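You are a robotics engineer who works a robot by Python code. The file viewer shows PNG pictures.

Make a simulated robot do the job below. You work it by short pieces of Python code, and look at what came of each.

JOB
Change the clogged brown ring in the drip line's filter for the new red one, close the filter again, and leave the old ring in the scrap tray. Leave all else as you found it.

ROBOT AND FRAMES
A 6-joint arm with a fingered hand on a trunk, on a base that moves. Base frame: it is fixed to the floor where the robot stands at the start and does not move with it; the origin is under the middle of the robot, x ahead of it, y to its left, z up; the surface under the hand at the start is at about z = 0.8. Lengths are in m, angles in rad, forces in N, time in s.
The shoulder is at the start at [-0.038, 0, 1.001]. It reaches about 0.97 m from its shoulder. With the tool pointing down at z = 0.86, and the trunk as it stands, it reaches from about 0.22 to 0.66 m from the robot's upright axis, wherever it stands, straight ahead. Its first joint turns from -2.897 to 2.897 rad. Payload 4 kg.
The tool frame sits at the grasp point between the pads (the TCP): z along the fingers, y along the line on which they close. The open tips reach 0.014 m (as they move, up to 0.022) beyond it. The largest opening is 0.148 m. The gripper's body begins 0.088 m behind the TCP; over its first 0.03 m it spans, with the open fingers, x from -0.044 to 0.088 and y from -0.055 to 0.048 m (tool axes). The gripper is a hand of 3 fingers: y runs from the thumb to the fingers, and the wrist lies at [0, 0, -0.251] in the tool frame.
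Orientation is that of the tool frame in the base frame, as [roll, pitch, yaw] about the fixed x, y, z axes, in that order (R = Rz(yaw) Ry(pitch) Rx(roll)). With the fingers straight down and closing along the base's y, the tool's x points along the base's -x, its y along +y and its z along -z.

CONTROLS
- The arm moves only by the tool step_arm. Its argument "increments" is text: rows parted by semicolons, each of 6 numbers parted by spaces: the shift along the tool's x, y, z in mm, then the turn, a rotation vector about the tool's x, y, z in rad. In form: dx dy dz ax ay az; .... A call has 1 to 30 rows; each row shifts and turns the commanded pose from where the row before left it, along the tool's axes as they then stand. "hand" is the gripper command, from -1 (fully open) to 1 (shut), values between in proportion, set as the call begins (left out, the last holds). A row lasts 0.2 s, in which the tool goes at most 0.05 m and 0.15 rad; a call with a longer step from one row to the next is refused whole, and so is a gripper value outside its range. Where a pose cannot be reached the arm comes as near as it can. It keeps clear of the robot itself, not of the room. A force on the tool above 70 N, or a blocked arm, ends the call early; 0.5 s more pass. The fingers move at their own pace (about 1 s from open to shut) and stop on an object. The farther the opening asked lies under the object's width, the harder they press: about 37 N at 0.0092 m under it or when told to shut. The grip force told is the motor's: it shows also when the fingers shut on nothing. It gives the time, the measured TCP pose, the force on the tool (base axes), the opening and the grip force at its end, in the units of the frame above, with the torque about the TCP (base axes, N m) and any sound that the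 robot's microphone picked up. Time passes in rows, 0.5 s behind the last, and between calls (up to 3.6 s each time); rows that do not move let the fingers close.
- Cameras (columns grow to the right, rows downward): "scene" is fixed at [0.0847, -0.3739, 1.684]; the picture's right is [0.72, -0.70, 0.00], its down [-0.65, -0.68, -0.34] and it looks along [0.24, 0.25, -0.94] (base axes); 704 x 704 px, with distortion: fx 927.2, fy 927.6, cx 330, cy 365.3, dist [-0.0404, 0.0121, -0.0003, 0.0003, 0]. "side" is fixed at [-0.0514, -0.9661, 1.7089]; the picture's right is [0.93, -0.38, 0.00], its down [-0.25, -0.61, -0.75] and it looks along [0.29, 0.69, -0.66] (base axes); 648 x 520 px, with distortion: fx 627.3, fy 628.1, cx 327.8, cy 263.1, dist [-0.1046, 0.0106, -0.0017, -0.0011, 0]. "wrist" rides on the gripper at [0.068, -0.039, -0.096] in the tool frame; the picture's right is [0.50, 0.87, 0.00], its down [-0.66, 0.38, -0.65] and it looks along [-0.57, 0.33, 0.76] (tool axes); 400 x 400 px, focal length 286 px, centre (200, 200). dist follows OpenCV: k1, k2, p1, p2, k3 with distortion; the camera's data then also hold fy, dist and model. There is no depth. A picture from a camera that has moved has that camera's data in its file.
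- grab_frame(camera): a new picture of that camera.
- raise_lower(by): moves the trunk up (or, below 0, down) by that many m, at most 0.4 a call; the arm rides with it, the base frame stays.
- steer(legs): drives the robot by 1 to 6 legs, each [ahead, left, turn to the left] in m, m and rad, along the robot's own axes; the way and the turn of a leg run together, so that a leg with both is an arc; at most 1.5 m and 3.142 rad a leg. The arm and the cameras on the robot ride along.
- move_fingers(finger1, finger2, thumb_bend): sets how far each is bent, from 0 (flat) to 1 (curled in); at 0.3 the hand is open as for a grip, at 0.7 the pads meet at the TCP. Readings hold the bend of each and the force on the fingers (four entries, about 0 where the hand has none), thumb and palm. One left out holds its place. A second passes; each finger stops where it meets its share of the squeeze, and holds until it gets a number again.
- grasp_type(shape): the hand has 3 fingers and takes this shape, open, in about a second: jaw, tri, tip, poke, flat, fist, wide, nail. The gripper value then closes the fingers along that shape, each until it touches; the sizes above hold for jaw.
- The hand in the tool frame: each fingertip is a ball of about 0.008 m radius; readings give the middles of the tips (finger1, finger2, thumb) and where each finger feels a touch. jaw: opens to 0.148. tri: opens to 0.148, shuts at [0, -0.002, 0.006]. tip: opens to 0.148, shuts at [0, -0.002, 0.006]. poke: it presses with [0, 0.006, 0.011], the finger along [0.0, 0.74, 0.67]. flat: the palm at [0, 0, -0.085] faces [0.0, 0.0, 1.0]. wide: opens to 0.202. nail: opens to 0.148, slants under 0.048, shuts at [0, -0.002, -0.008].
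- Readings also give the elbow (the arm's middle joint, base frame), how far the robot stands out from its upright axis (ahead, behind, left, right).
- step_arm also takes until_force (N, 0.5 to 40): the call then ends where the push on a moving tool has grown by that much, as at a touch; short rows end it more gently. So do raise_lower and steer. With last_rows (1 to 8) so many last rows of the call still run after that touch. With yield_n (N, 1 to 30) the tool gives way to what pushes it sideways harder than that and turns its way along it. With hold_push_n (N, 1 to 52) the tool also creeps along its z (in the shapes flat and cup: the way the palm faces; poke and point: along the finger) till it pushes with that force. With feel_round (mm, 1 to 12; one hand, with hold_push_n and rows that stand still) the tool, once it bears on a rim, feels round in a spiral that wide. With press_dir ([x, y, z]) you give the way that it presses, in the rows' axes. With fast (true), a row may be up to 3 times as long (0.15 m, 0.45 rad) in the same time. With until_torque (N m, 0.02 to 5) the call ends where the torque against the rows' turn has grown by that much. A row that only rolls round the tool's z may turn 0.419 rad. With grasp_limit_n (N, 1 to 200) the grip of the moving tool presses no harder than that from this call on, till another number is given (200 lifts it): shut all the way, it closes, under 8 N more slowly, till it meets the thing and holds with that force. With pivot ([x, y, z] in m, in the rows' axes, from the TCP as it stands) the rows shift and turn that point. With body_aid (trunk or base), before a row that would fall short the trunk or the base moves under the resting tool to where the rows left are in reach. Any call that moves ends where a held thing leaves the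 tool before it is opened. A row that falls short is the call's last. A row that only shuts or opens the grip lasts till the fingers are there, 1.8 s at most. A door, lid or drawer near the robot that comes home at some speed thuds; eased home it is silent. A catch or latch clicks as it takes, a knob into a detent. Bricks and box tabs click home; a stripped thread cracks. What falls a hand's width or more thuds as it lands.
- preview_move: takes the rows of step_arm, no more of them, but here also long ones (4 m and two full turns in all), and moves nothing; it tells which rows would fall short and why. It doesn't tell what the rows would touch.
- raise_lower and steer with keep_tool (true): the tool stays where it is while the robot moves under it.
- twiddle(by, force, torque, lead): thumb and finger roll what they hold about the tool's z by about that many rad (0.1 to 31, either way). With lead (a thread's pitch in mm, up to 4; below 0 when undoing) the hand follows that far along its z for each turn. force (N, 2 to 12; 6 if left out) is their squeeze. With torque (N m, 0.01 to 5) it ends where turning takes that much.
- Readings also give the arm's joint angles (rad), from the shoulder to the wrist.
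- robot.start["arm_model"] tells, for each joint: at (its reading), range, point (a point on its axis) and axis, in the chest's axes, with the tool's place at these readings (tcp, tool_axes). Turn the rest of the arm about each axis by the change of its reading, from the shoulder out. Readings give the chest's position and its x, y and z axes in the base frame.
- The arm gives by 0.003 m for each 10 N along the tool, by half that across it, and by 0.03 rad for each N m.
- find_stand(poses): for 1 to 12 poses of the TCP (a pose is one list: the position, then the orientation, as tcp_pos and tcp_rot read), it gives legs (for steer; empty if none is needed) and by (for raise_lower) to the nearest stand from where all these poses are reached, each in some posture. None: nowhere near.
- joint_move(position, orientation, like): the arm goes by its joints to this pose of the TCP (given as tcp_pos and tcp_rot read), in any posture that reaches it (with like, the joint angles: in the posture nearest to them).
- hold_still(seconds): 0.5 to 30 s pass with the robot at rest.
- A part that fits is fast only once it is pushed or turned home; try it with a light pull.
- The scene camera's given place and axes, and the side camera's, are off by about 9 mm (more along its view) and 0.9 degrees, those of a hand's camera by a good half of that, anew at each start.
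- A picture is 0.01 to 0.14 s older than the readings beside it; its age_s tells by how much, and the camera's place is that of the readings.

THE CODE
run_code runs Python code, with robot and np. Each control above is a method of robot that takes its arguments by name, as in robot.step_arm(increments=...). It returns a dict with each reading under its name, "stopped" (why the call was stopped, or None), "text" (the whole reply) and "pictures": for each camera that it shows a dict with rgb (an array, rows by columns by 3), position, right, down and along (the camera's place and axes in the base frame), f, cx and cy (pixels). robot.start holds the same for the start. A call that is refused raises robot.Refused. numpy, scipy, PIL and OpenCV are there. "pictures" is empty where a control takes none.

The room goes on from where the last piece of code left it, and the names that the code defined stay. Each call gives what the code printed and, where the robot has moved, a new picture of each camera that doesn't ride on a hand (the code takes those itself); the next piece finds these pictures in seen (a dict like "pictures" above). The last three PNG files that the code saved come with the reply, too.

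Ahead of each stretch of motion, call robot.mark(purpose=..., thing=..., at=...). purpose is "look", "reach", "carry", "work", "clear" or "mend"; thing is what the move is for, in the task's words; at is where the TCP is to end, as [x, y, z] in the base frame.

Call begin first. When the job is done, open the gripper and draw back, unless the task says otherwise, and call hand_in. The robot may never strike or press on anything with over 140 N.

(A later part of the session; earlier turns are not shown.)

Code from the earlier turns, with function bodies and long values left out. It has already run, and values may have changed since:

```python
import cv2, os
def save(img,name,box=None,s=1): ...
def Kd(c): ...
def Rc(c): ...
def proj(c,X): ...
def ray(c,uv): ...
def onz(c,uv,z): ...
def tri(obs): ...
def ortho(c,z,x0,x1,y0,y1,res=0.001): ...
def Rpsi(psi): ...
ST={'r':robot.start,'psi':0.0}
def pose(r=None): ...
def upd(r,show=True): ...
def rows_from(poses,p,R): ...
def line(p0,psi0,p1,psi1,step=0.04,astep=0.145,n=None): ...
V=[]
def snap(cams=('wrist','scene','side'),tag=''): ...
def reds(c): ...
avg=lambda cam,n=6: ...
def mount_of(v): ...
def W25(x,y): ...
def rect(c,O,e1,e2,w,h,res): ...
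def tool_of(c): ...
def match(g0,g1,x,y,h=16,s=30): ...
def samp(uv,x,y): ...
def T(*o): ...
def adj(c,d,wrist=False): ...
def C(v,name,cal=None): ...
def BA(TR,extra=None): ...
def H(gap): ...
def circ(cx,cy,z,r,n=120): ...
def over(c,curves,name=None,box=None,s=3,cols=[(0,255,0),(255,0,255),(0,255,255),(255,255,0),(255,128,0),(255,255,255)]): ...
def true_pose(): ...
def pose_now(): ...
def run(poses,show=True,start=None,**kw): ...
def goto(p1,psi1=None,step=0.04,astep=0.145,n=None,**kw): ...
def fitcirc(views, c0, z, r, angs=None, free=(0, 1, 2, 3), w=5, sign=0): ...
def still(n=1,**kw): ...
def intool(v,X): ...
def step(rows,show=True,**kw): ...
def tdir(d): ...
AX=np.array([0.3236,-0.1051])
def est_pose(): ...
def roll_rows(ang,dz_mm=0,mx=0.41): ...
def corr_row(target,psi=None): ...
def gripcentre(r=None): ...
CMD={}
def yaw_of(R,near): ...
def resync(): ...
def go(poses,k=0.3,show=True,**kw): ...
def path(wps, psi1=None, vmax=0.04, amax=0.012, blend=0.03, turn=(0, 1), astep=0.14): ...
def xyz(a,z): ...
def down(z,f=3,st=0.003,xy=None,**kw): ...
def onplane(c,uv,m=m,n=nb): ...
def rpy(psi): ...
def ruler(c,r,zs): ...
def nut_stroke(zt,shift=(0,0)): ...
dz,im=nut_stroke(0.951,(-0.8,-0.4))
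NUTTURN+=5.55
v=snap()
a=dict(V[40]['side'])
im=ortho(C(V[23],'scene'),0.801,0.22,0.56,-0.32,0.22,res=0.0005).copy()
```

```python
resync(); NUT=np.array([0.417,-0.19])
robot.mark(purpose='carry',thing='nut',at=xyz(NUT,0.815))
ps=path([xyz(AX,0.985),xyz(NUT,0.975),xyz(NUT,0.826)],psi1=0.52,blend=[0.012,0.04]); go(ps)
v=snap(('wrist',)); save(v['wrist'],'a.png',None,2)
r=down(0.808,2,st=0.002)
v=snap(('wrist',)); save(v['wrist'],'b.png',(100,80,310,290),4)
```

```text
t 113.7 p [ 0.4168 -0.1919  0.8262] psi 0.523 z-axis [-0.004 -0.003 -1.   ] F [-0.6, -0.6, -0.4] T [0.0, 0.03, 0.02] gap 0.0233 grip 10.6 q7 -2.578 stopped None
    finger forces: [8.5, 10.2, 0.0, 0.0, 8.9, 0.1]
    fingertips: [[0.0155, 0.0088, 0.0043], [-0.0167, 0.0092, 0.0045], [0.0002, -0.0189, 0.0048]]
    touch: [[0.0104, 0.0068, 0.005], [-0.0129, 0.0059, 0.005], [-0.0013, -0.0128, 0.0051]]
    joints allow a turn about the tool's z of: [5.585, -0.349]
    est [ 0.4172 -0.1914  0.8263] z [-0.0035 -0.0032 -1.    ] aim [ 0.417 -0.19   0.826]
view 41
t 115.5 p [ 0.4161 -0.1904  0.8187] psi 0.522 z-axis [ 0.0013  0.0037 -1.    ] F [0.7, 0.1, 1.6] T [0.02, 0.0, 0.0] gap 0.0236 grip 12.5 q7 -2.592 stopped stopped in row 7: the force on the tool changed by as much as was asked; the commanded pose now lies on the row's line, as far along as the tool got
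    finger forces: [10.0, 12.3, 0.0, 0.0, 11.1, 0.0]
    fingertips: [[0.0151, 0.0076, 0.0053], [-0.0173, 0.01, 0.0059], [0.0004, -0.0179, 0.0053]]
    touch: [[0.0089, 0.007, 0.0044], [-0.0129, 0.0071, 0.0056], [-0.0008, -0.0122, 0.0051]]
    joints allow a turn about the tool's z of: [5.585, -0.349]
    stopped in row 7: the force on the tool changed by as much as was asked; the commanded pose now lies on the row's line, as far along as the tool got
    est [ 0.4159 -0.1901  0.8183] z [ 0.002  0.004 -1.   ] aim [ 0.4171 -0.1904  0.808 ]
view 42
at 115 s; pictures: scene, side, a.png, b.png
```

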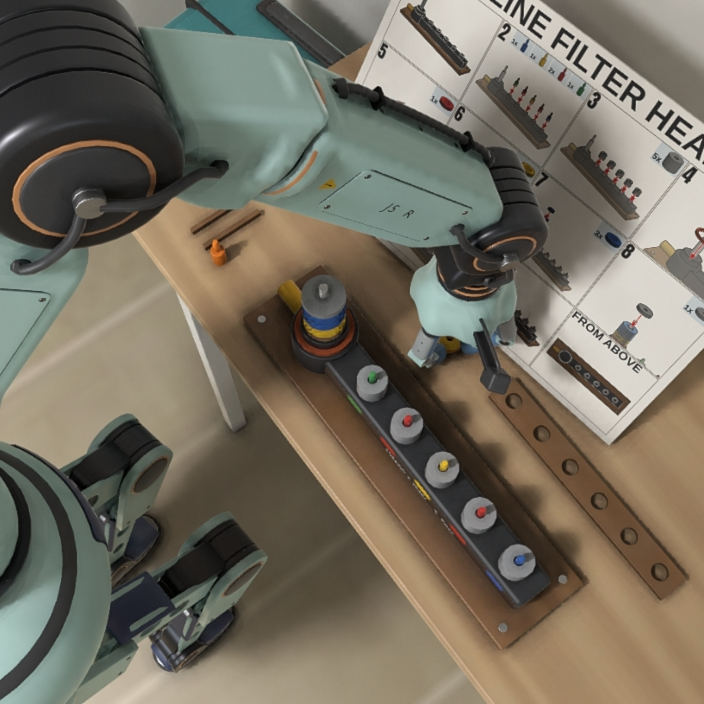

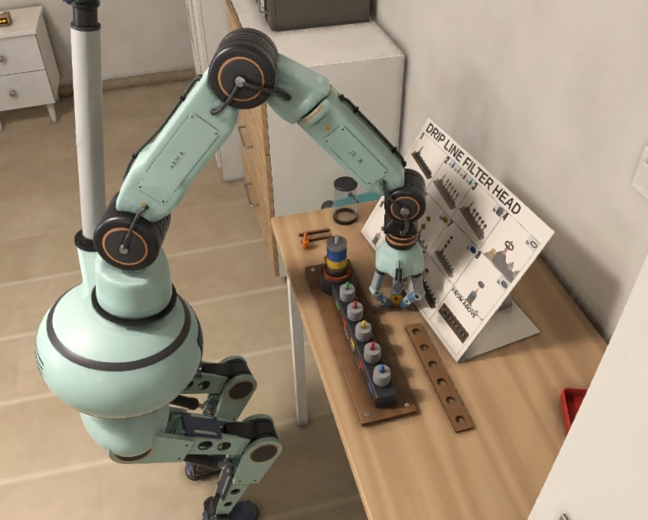

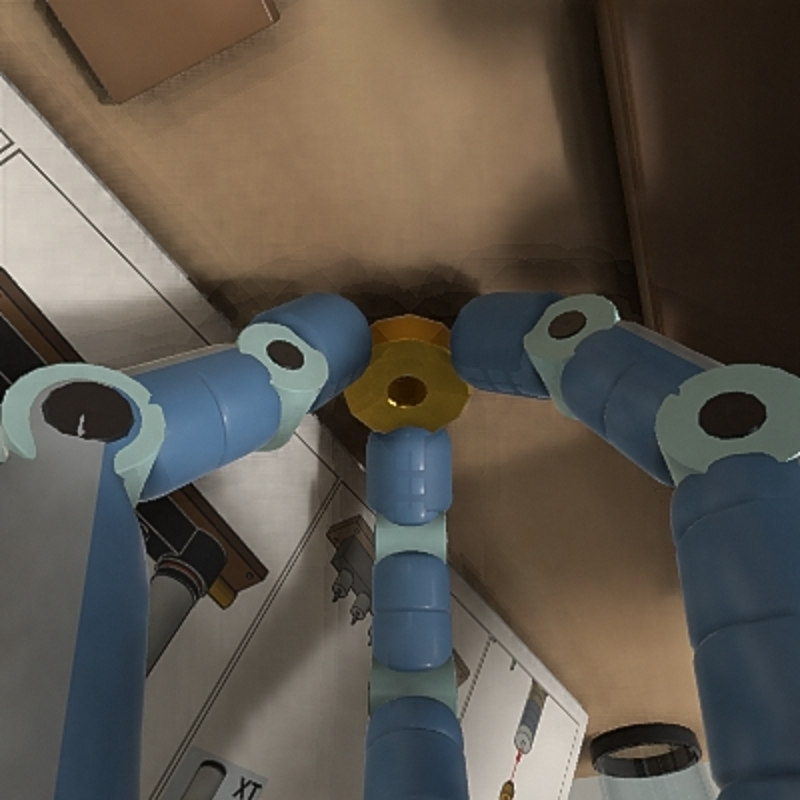

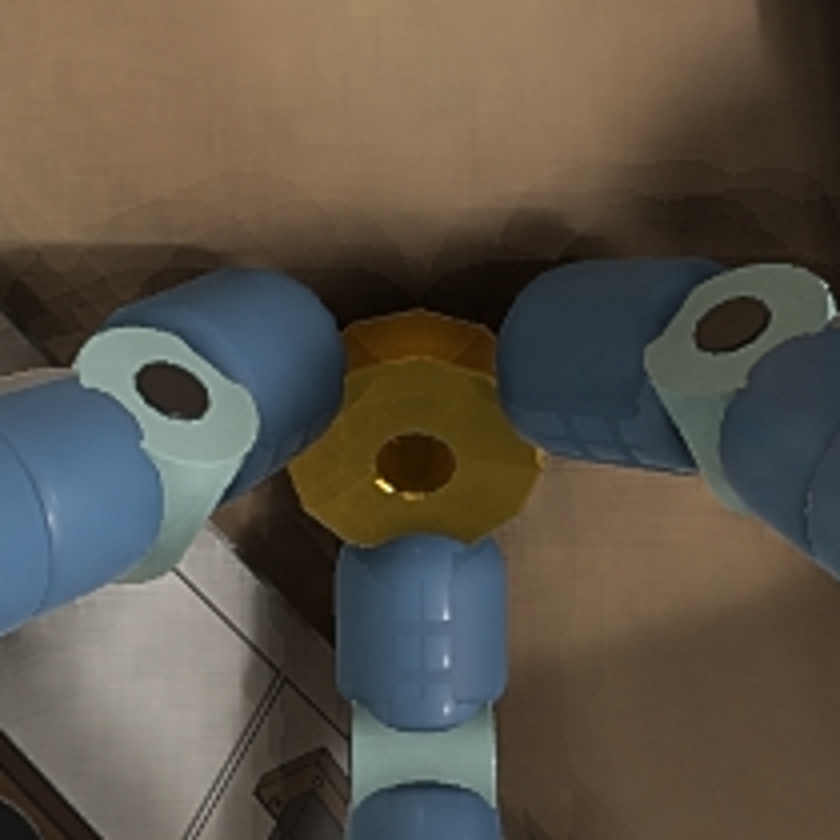

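```python
ZNUT_TAB=0.818
robot.mark(purpose='clear',thing='nut',at=xyz(NUT,0.86))
step([[0]*6]*2,hand=H(0.038),show=False)
go(path([xyz(NUT-[0.002,0],0.855)]))
v=snap(('wrist',)); save(v['wrist'],'a.png',(100,60,310,270),4); iNUT=len(V)-1
robot.mark(purpose='reach',thing='washer with the blue and yellow rings',at=xyz(AX,0.892))
go(path([xyz(NUT-[0.01,0],0.985),xyz(AX,0.985),xyz(AX,0.965)],blend=[0.04,0.015]),hand=H(0.06))
v=snap(); save(v['wrist'],'b.png',(120,30,290,230),5)
```

```text
t 117.7 p [ 0.4147 -0.1905  0.8542] psi 0.522 z-axis [-0.003  -0.0047 -1.    ] F [1.0, -0.3, 0.2] T [-0.02, 0.01, 0.03] gap 0.0383 grip 0.0 q7 -2.573 stopped None
    finger forces: [0.1, 0.1, 0.0, 0.0, 0.0, 0.0]
    fingertips: [[0.0228, 0.0127, 0.0059], [-0.0228, 0.0141, 0.0064], [-0.0001, -0.027, 0.0058]]
    joints allow a turn about the tool's z of: [5.585, -0.349]
    est [ 0.4146 -0.1902  0.8551] z [-0.0038 -0.0045 -1.    ] aim [ 0.415 -0.19   0.855]
view 43
t 120.0 p [ 0.3229 -0.1043  0.9631] psi 0.522 z-axis [-0.003  -0.0047 -1.    ] F [1.1, 0.5, 0.4] T [-0.02, 0.0, -0.01] gap 0.0601 grip 0.0 q7 -2.442 stopped None
    finger forces: [0.1, 0.1, 0.0, 0.0, 0.0, 0.0]
    fingertips: [[0.0332, 0.0191, 0.006], [-0.0327, 0.0197, 0.0064], [-0.0002, -0.0368, 0.006]]
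    joints allow a turn about the tool's z of: [5.411, -0.524]
    est [ 0.3225 -0.1041  0.9627] z [-0.0038 -0.0041 -1.    ] aim [ 0.3236 -0.1051  0.965 ]
view 44
at 120 s; pictures: scene, side, a.png, b.png
```

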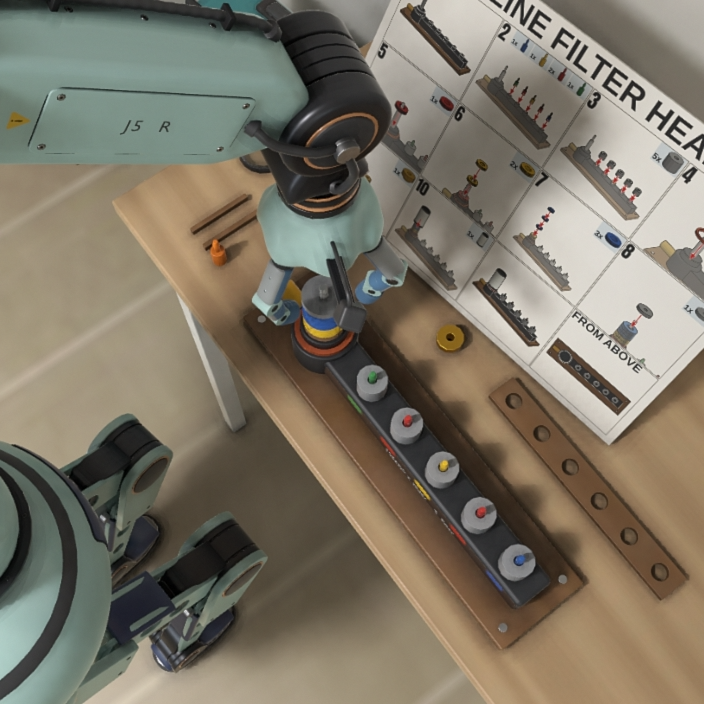

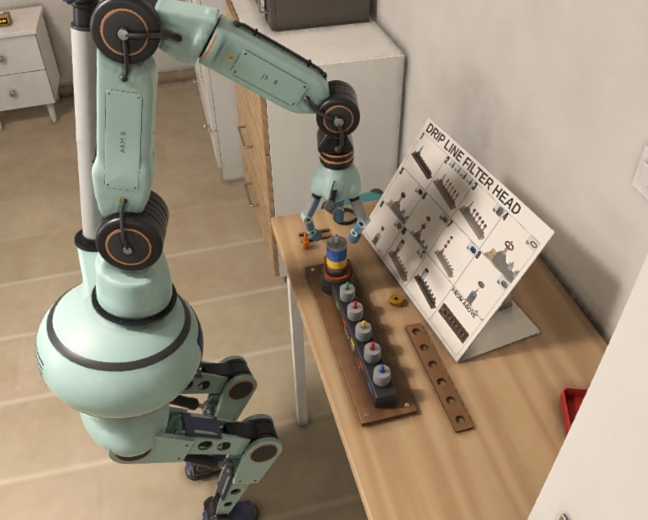

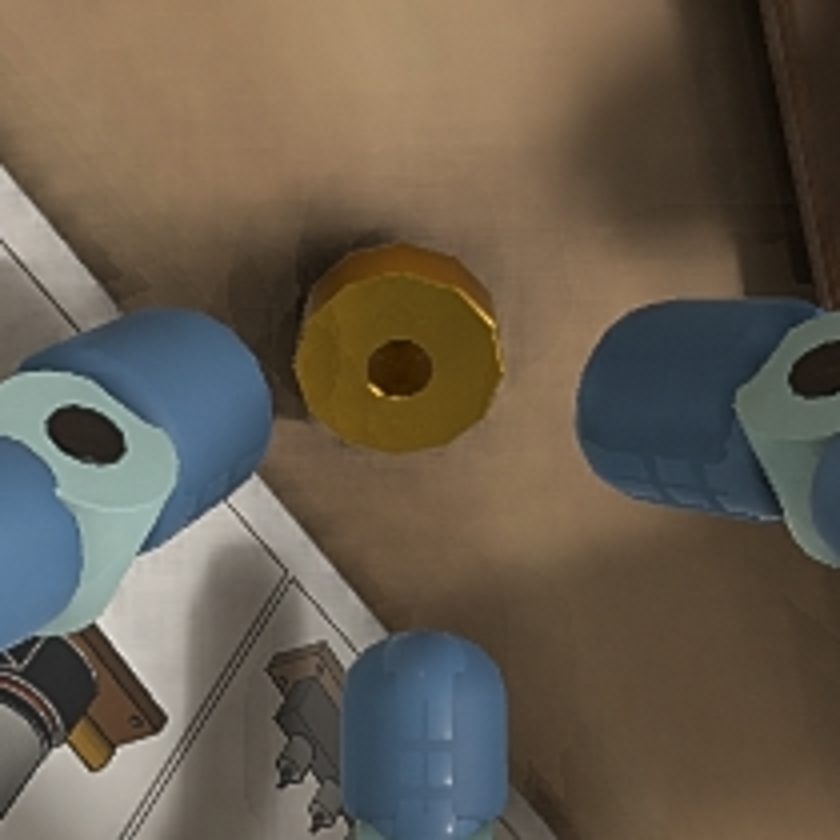

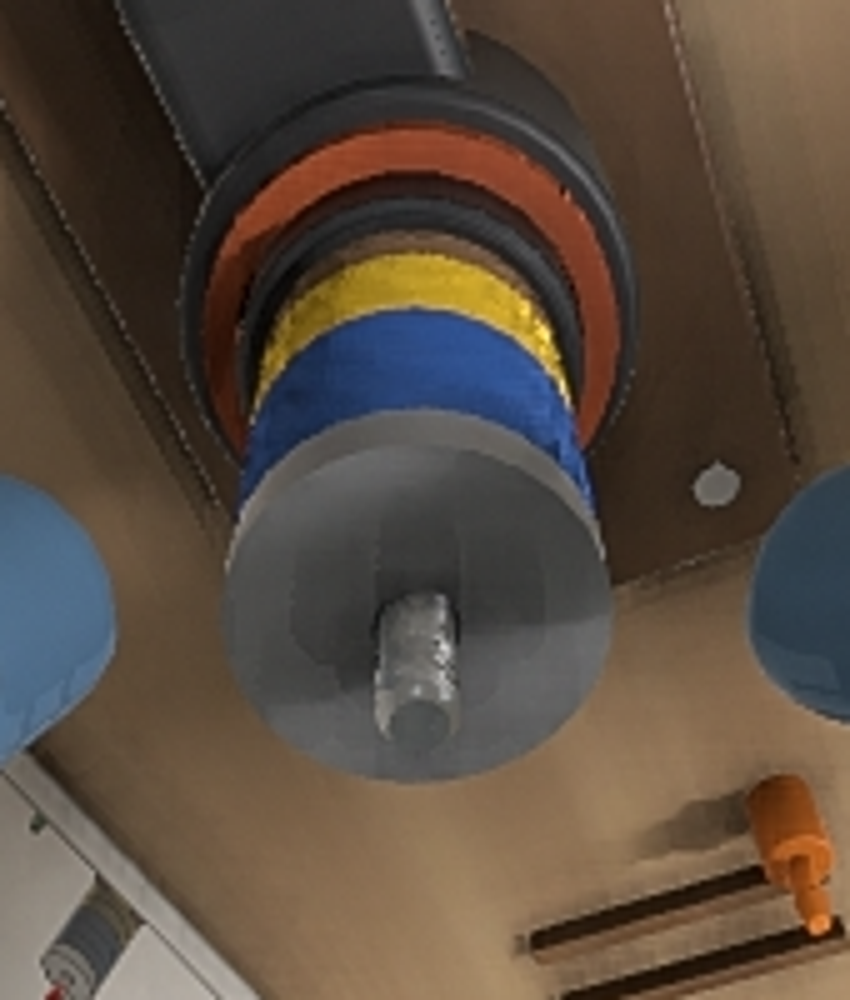

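```python
def sphere_sil(c,X,r,n=40):
    d=X-np.array(c['position']); d/=np.linalg.norm(d); a=np.cross(d,[0,0,1.]); a/=np.linalg.norm(a); b=np.cross(d,a)
    t=np.linspace(0,2*np.pi,n); return X+r*(np.cos(t)[:,None]*a+np.sin(t)[:,None]*b)
def tips_over(v,name,box,s,dzs=(0,0.003)):
    c=C(v,'wrist'); p,R=tool_of(v['wrist']); T_=np.array(v['r']['fingertips']); e=np.array([[.866,.5],[-.866,.5],[0,-1]]); rr=(T_[:,:2]*e).sum(1).mean()
    cv=[]
    for dz in dzs:
        cv.append(np.vstack([sphere_sil(c,p+R@np.r_[rr*ee,0.006-dz],0.008) for ee in e]))
    return over(c,cv,name,box=box,s=s)
tips_over(V[43],'a.png',(90,110,330,280),5)
tips_over(V[44],'b.png',(70,100,350,290),4.5)
v=V[44]; p,R=est_pose(); T_=np.array(v['r']['fingertips'])
a=dict(v['side']); a['rgb']=avg('side',10); c=C({'side':a},'side')
over(c,[np.vstack([sphere_sil(c,p+R@t,0.008,24) for t in T_]),circ(*AX,0.9326,0.02,40)],'c.png',box=(295,195,375,275),s=12)
```

```text
at 120 s; pictures: a.png, b.png, c.png
```

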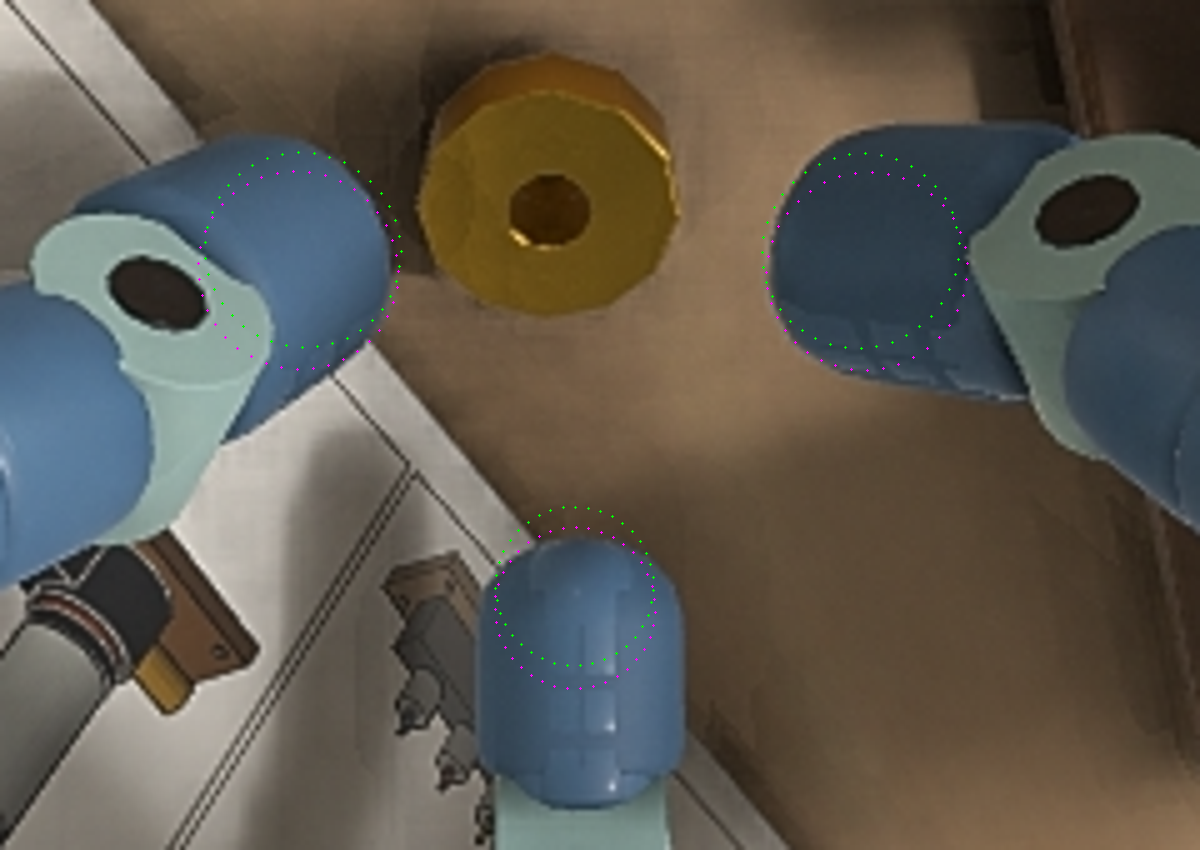

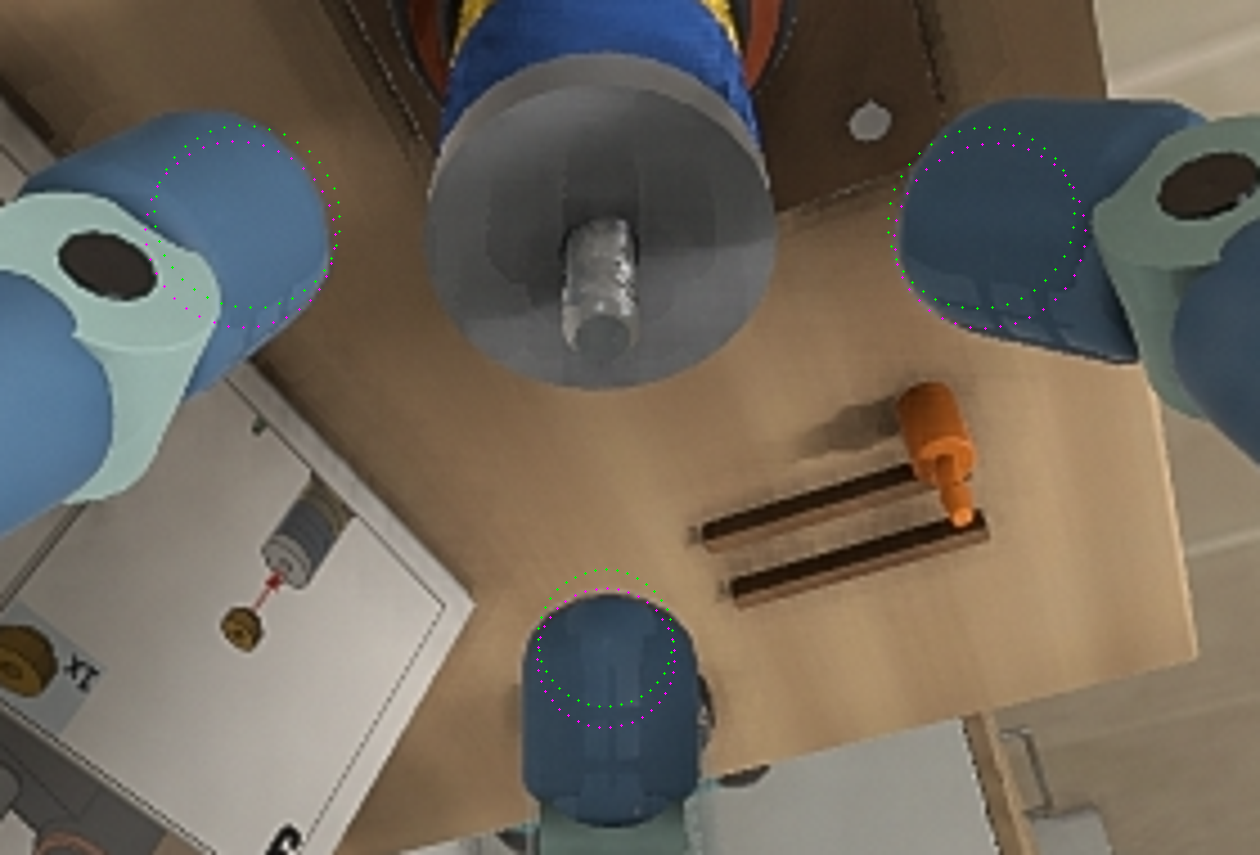

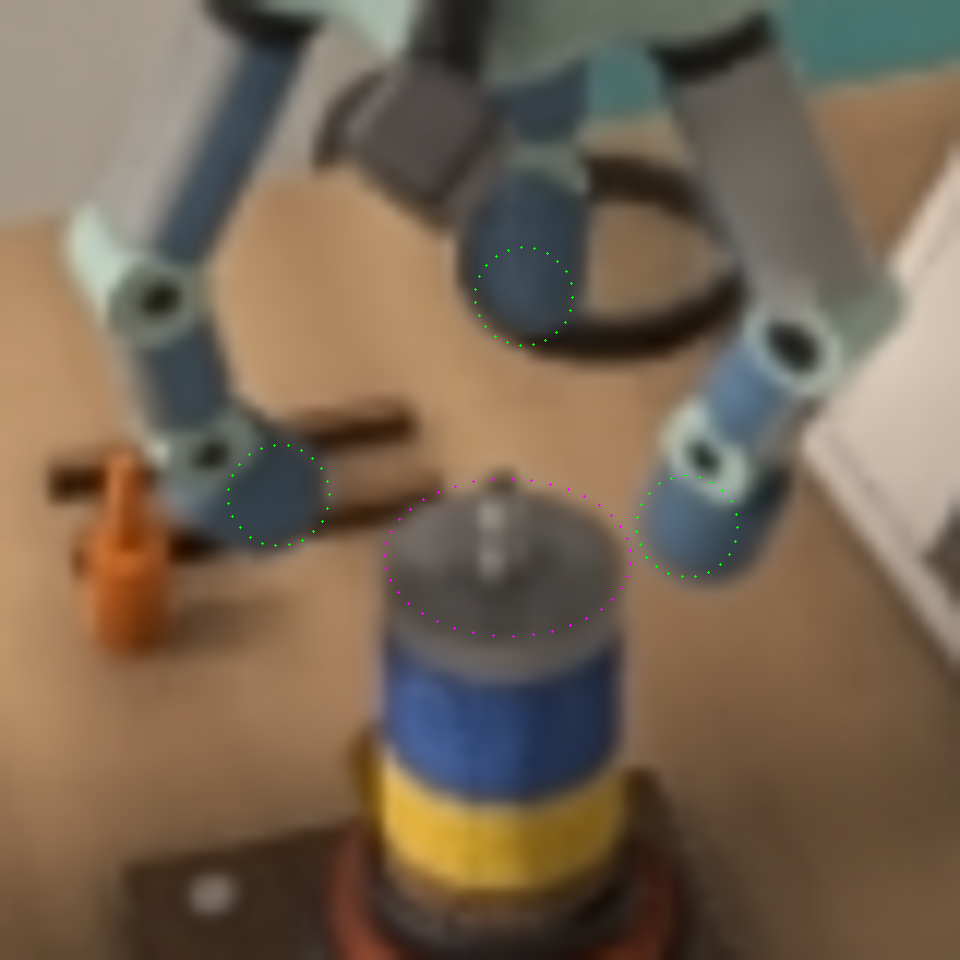

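```python
go(path([xyz(AX,0.8875)],vmax=0.025,amax=0.008))
v=snap(('wrist',)); save(v['wrist'],'a.png',(100,80,310,290),4)
still(1,hand=1,grasp_limit_n=12); print(gripcentre())
v=snap(); save(v['wrist'],'b.png',(100,80,310,290),4)
a=dict(v['side']); a['rgb']=avg('side',10); over(a,[],'c.png',box=(295,215,375,300),s=12)
```

```text
t 121.4 p [ 0.3241 -0.1039  0.8864] psi 0.520 z-axis [-0.0046 -0.002  -1.    ] F [0.5, 0.8, -0.5] T [0.0, -0.02, 0.0] gap 0.0601 grip 0.0 q7 -2.447 stopped None
    finger forces: [0.0, 0.1, 0.1, 0.1, 0.1, 0.1]
    fingertips: [[0.0332, 0.0191, 0.006], [-0.0327, 0.0197, 0.0064], [-0.0002, -0.0368, 0.006]]
    joints allow a turn about the tool's z of: [5.411, -0.524]
    est [ 0.3235 -0.1038  0.8865] z [-0.0048 -0.0027 -1.    ] aim [ 0.3236 -0.1051  0.8875]
view 45
t 122.9 p [ 0.3242 -0.1041  0.8866] psi 0.523 z-axis [-0.0051 -0.0011 -1.    ] F [0.6, -0.5, -0.4] T [0.04, -0.02, 0.01] gap 0.0345 grip 11.7 q7 -2.447 stopped None
    mean force: [0.02, -0.18, -0.01]
    finger forces: [7.1, 6.9, 0.0, 0.1, 8.1, 0.0]
    fingertips: [[0.0208, 0.013, 0.0047], [-0.0196, 0.0124, 0.0053], [0.0003, -0.0249, 0.0061]]
    touch: [[0.0168, 0.0111, 0.0045], [-0.0162, 0.008, 0.0057], [0.0011, -0.0207, 0.0062]]
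    joints allow a turn about the tool's z of: [5.411, -0.524]
    true [ 0.323  -0.104   0.8869] z [-0.0038 -0.004  -1.    ]
(array([ 0.0008, -0.0007]), np.float64(0.024195466666666665))
view 46
at 123 s; pictures: scene, side, a.png, b.png, c.png
```

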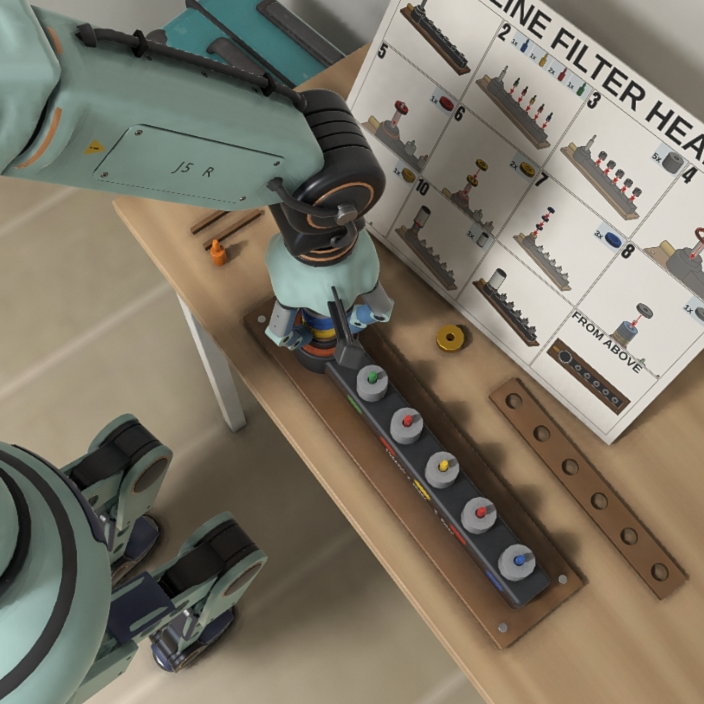

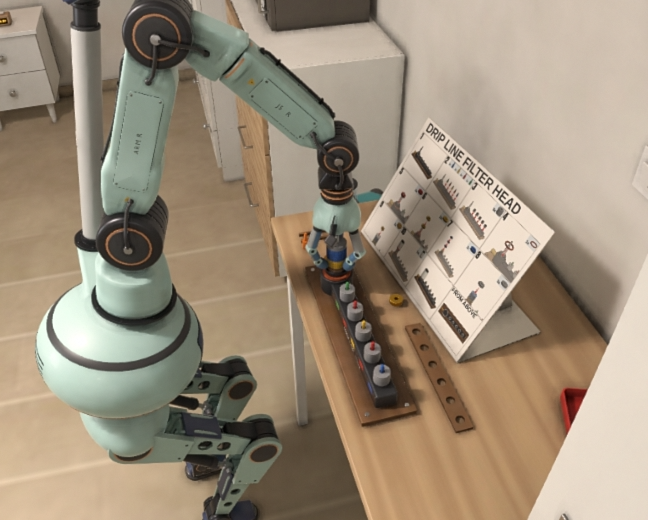

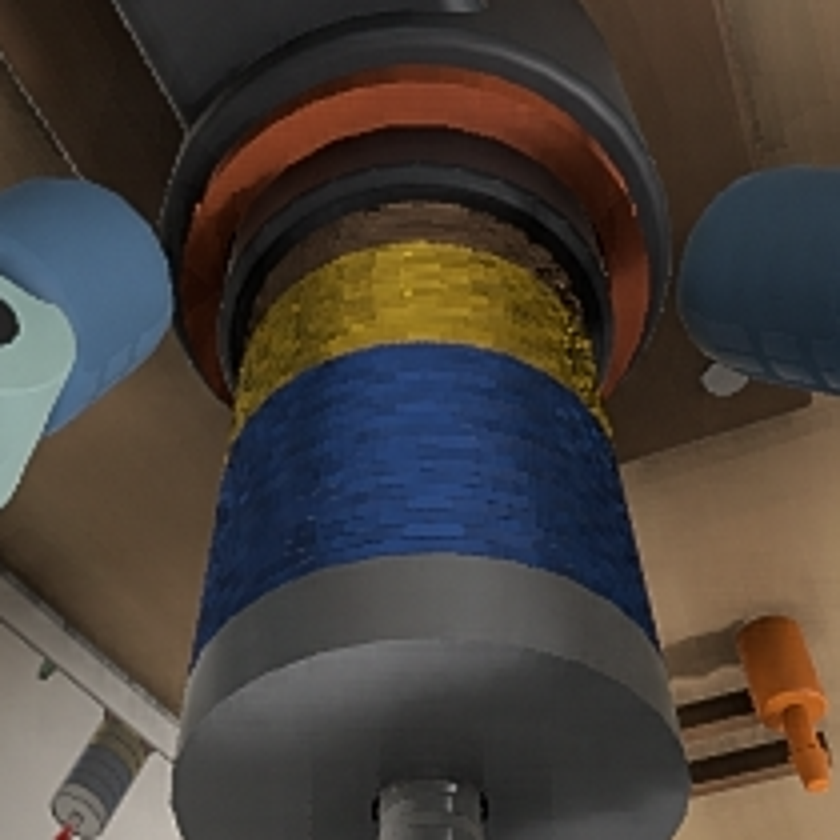

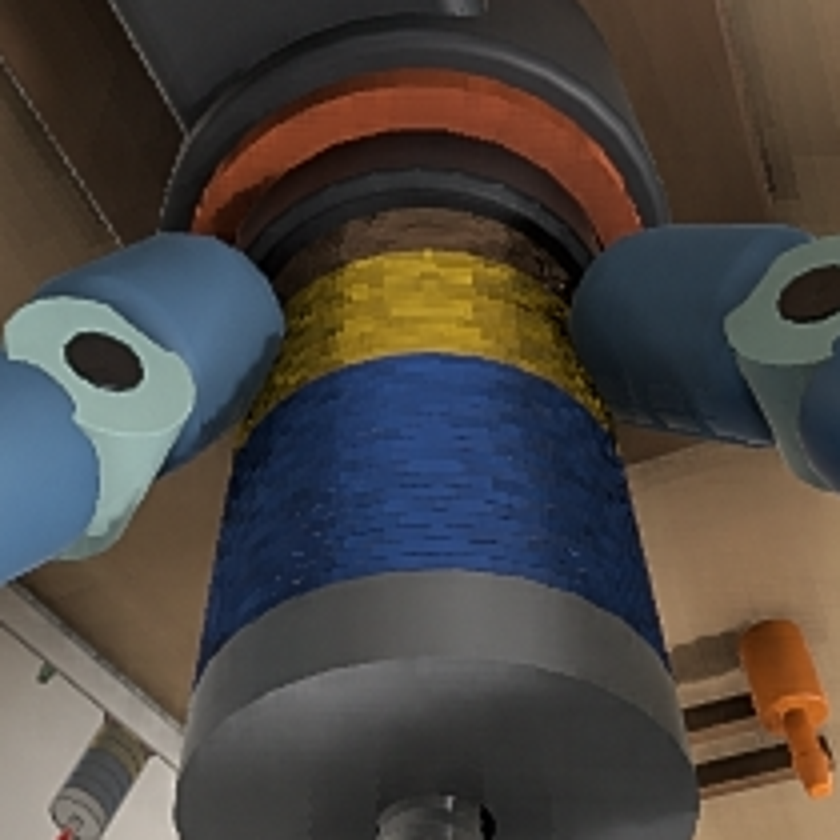

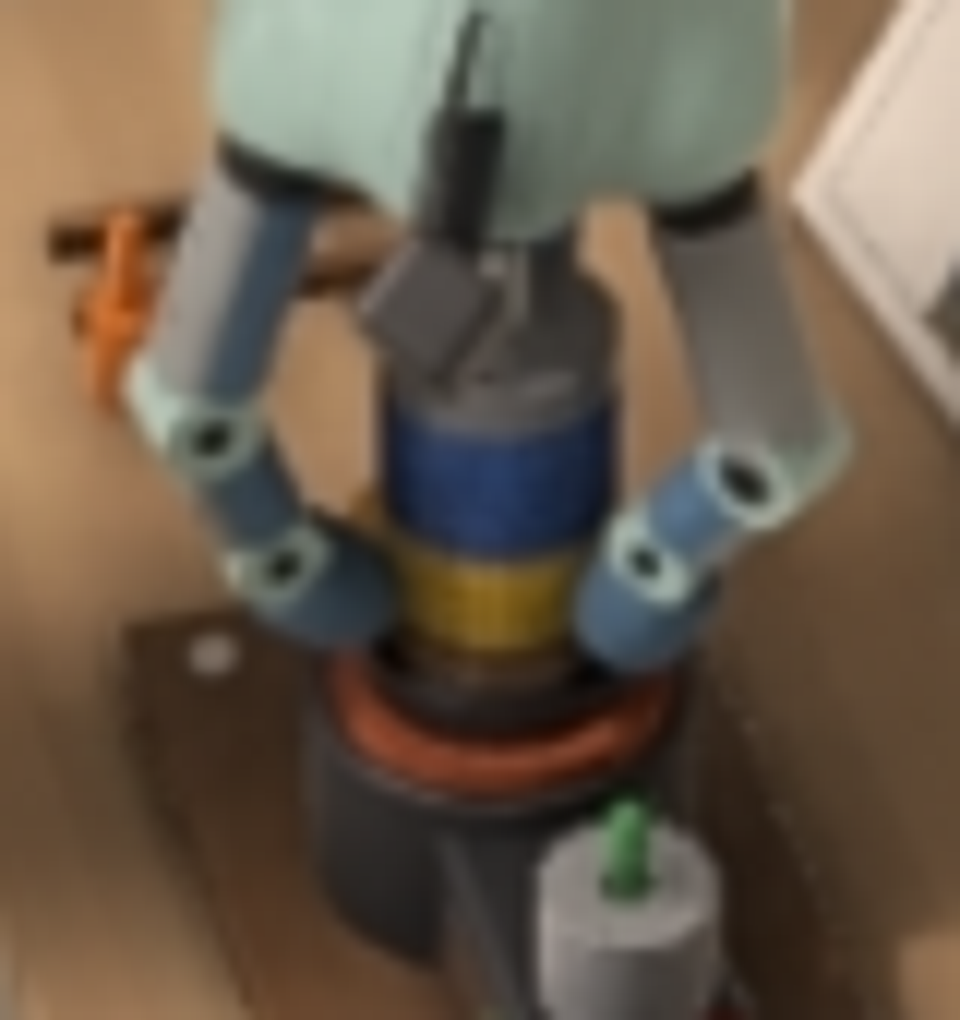

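```python
ZS_GRIP=est_pose()[0][2]; iSTK0=len(V)-1
robot.mark(purpose='carry',thing='washer with the blue and yellow rings',at=[0.405,0.01,0.815])
p=CMD['p'].copy()
go([(p+[0,0,0.0028*k],CMD['R']) for k in range(1,6)],until_force=5)
v=snap(); save(v['wrist'],'a.png',(100,60,310,330),3.5)
a=dict(v['side']); a['rgb']=avg('side',10); over(a,[],'b.png',box=(295,215,375,300),s=12)
```

```text
t 124.3 p [ 0.3244 -0.1043  0.9011] psi 0.523 z-axis [-0.004 -0.003 -1.   ] F [-0.1, -1.4, 0.0] T [0.01, -0.01, 0.0] gap 0.0345 grip 12.2 q7 -2.447 stopped None
    finger forces: [10.0, 9.7, 0.0, 0.1, 10.3, 0.0]
    fingertips: [[0.0208, 0.013, 0.0047], [-0.0196, 0.0124, 0.0053], [0.0003, -0.0243, 0.006]]
    touch: [[0.0175, 0.0107, 0.0048], [-0.0158, 0.0092, 0.0049], [-0.0003, -0.0187, 0.0046]]
    joints allow a turn about the tool's z of: [5.411, -0.524]
    est [ 0.3242 -0.1043  0.9006] z [-0.0048 -0.0022 -1.    ] aim [ 0.3236 -0.1047  0.9012]
view 47
at 124 s; pictures: scene, side, a.png, b.png
```

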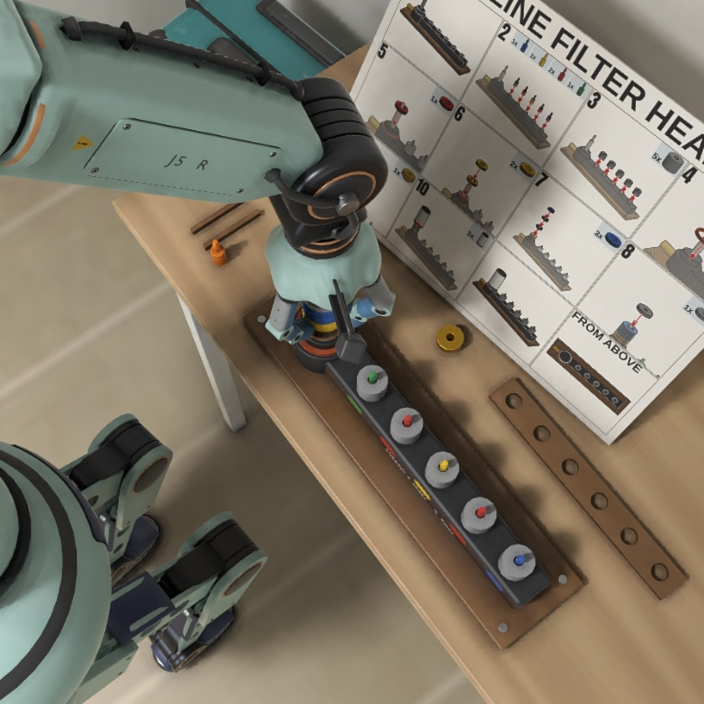

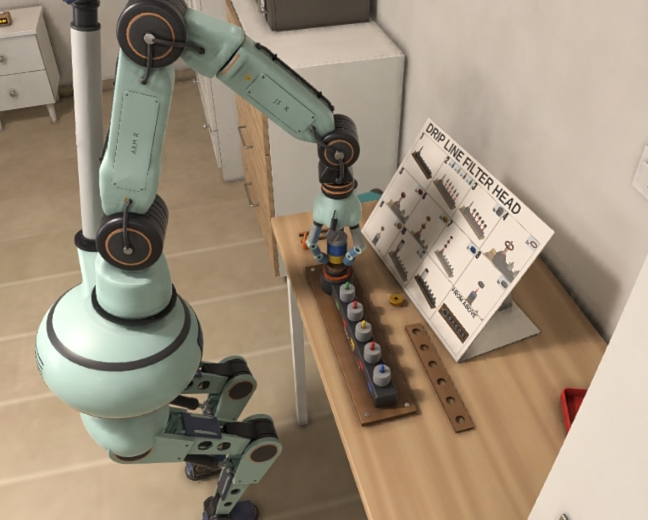

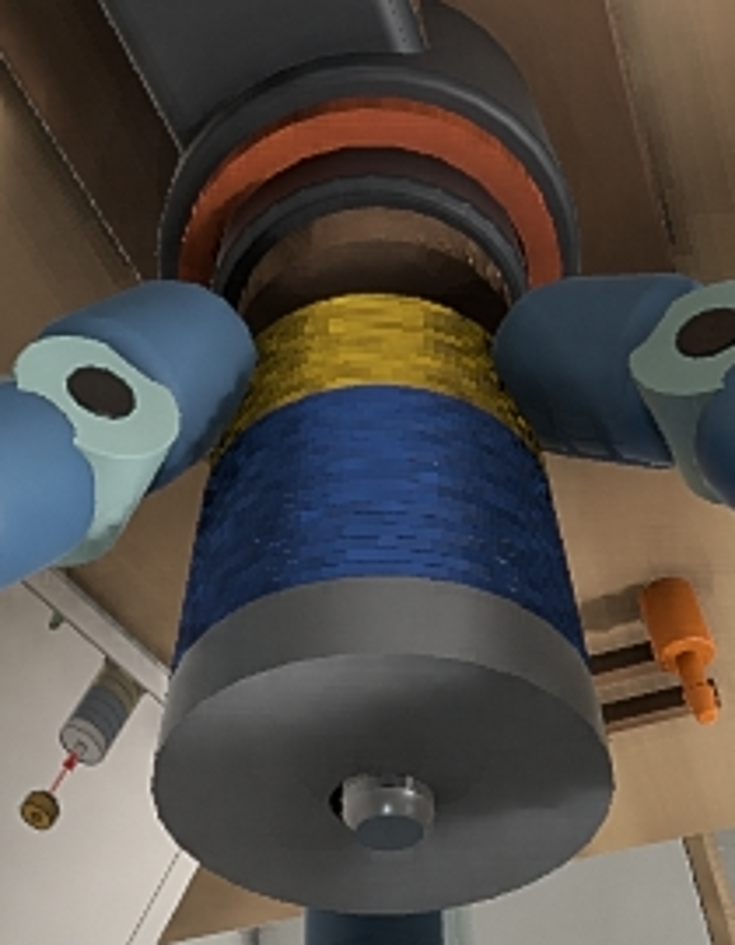

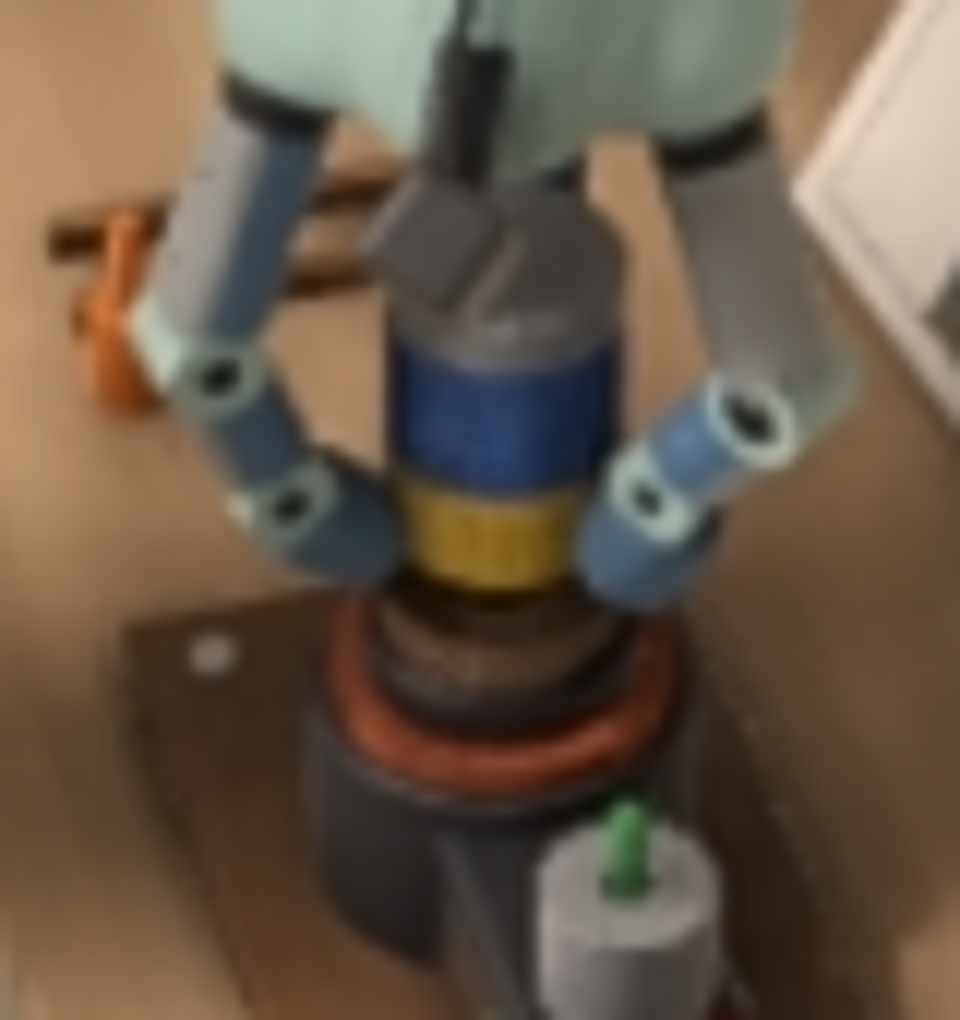

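```python
p=CMD['p'].copy(); p[:2]=AX+[0,0.0002]
go([(p+[0,0,0.0049*k],CMD['R']) for k in range(1,16)],until_force=5)
v=snap(); save(v['wrist'],'a.png',(100,20,310,340),3); iSTK1=len(V)-1
a=dict(v['side']); a['rgb']=avg('side',10); over(a,[],'b.png',box=(295,185,375,300),s=9)
```

```text
t 127.6 p [ 0.3242 -0.1038  0.974 ] psi 0.523 z-axis [-0.004 -0.003 -1.   ] F [-0.6, 0.8, 0.2] T [-0.03, -0.01, -0.02] gap 0.0338 grip 12.0 q7 -2.44 stopped None
    finger forces: [10.1, 10.6, 0.1, 0.0, 10.2, 0.0]
    fingertips: [[0.0209, 0.0125, 0.0055], [-0.0204, 0.013, 0.0053], [0.0003, -0.0226, 0.0044]]
    touch: [[0.0171, 0.012, 0.0053], [-0.0158, 0.01, 0.005], [-0.0001, -0.0192, 0.0051]]
    joints allow a turn about the tool's z of: [5.411, -0.524]
    est [ 0.3239 -0.104   0.9743] z [-0.0038 -0.0037 -1.    ] aim [ 0.3236 -0.1049  0.9745]
view 48
at 128 s; pictures: scene, side, a.png, b.png
```

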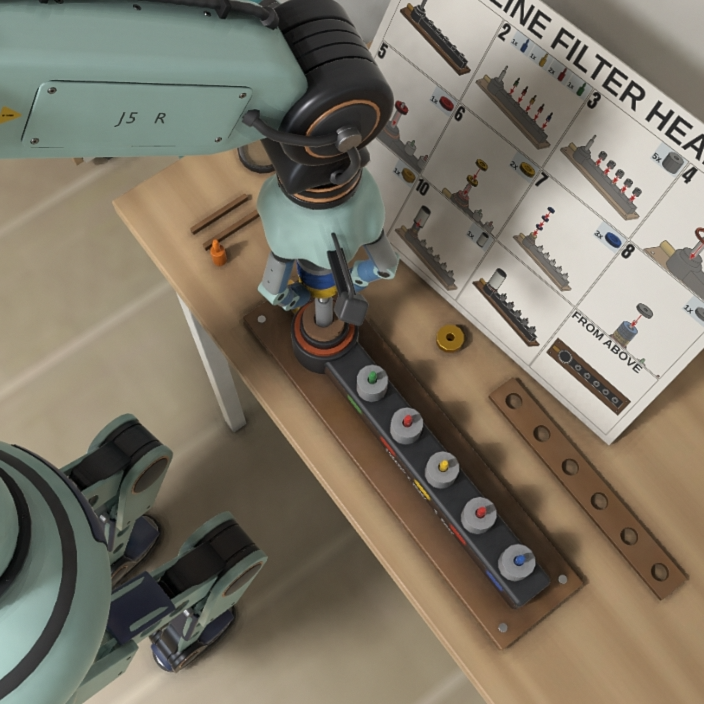

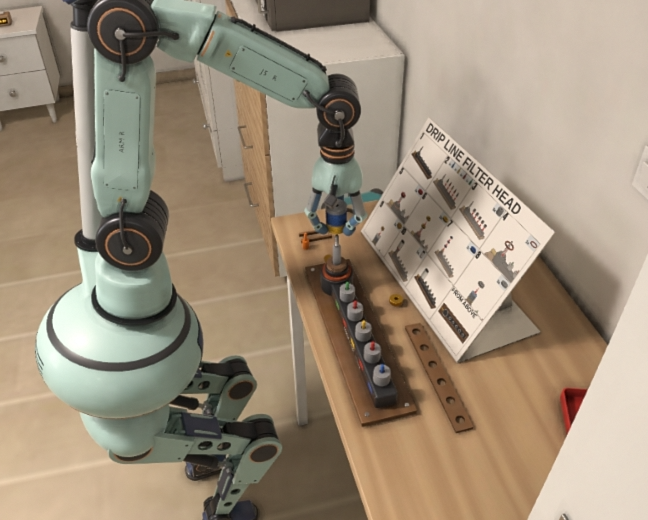

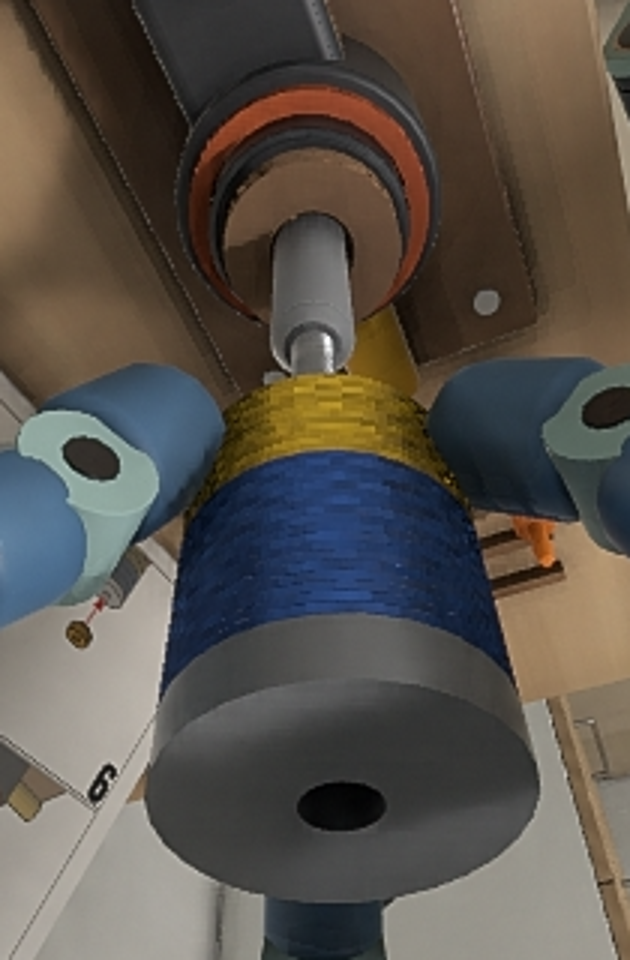

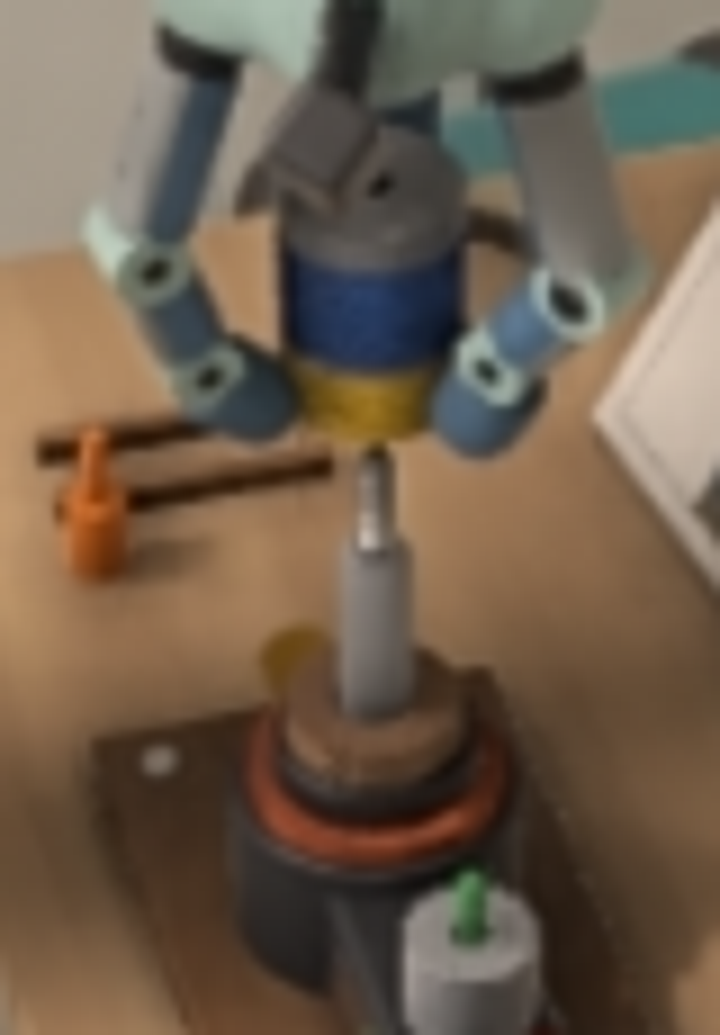

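```python
STK=np.array([0.405,0.004])
ps=path([xyz(STK,0.975),xyz(STK,0.826)],blend=0.05,vmax=0.022,amax=0.004); print(len(ps)); go(ps)
v=snap(('wrist',)); save(v['wrist'],'a.png',None,2)
r=down(0.808,2,st=0.002)
v=snap(); save(v['wrist'],'b.png',(100,80,310,340),3.5)
```

```text
17
t 131.3 p [0.4059 0.0034 0.8257] psi 0.522 z-axis [ 0.0023  0.002  -1.    ] F [0.1, -0.2, -1.2] T [-0.01, 0.03, -0.02] gap 0.0338 grip 12.1 q7 -2.087 stopped None
    finger forces: [11.1, 10.6, 0.0, 0.0, 9.4, 0.0]
    fingertips: [[0.0208, 0.0143, 0.0051], [-0.0202, 0.0129, 0.0055], [0.0003, -0.0226, 0.0044]]
    touch: [[0.0167, 0.012, 0.0052], [-0.0159, 0.0098, 0.0061], [0.0002, -0.019, 0.0047]]
    joints allow a turn about the tool's z of: [5.061, -0.873]
    est [0.406  0.0033 0.8264] z [ 0.0017  0.0028 -1.    ] aim [0.405 0.004 0.826]
view 49
t 133.5 p [0.4063 0.0024 0.8146] psi 0.522 z-axis [ 0.004  0.003 -1.   ] F [-0.7, 0.0, 0.7] T [0.01, 0.02, -0.03] gap 0.0341 grip 12.2 q7 -2.086 stopped stopped in row 8: the force on the tool changed by as much as was asked; the commanded pose now lies on the row's line, as far along as the tool got
    finger forces: [12.0, 11.1, 0.1, 0.0, 10.2, 0.0]
    fingertips: [[0.0208, 0.0143, 0.0051], [-0.0197, 0.0136, 0.0046], [0.0003, -0.0226, 0.0044]]
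    touch: [[0.0174, 0.012, 0.0057], [-0.0156, 0.0108, 0.0049], [-0.0006, -0.0191, 0.0047]]
    joints allow a turn about the tool's z of: [5.061, -0.873]
    stopped in row 8: the force on the tool changed by as much as was asked; the commanded pose now lies on the row's line, as far along as the tool got
    est [0.4063 0.0037 0.815 ] z [ 0.0032  0.0033 -1.    ] aim [0.4053 0.0038 0.808 ]
view 50
at 134 s; pictures: scene, side, a.png, b.png
```

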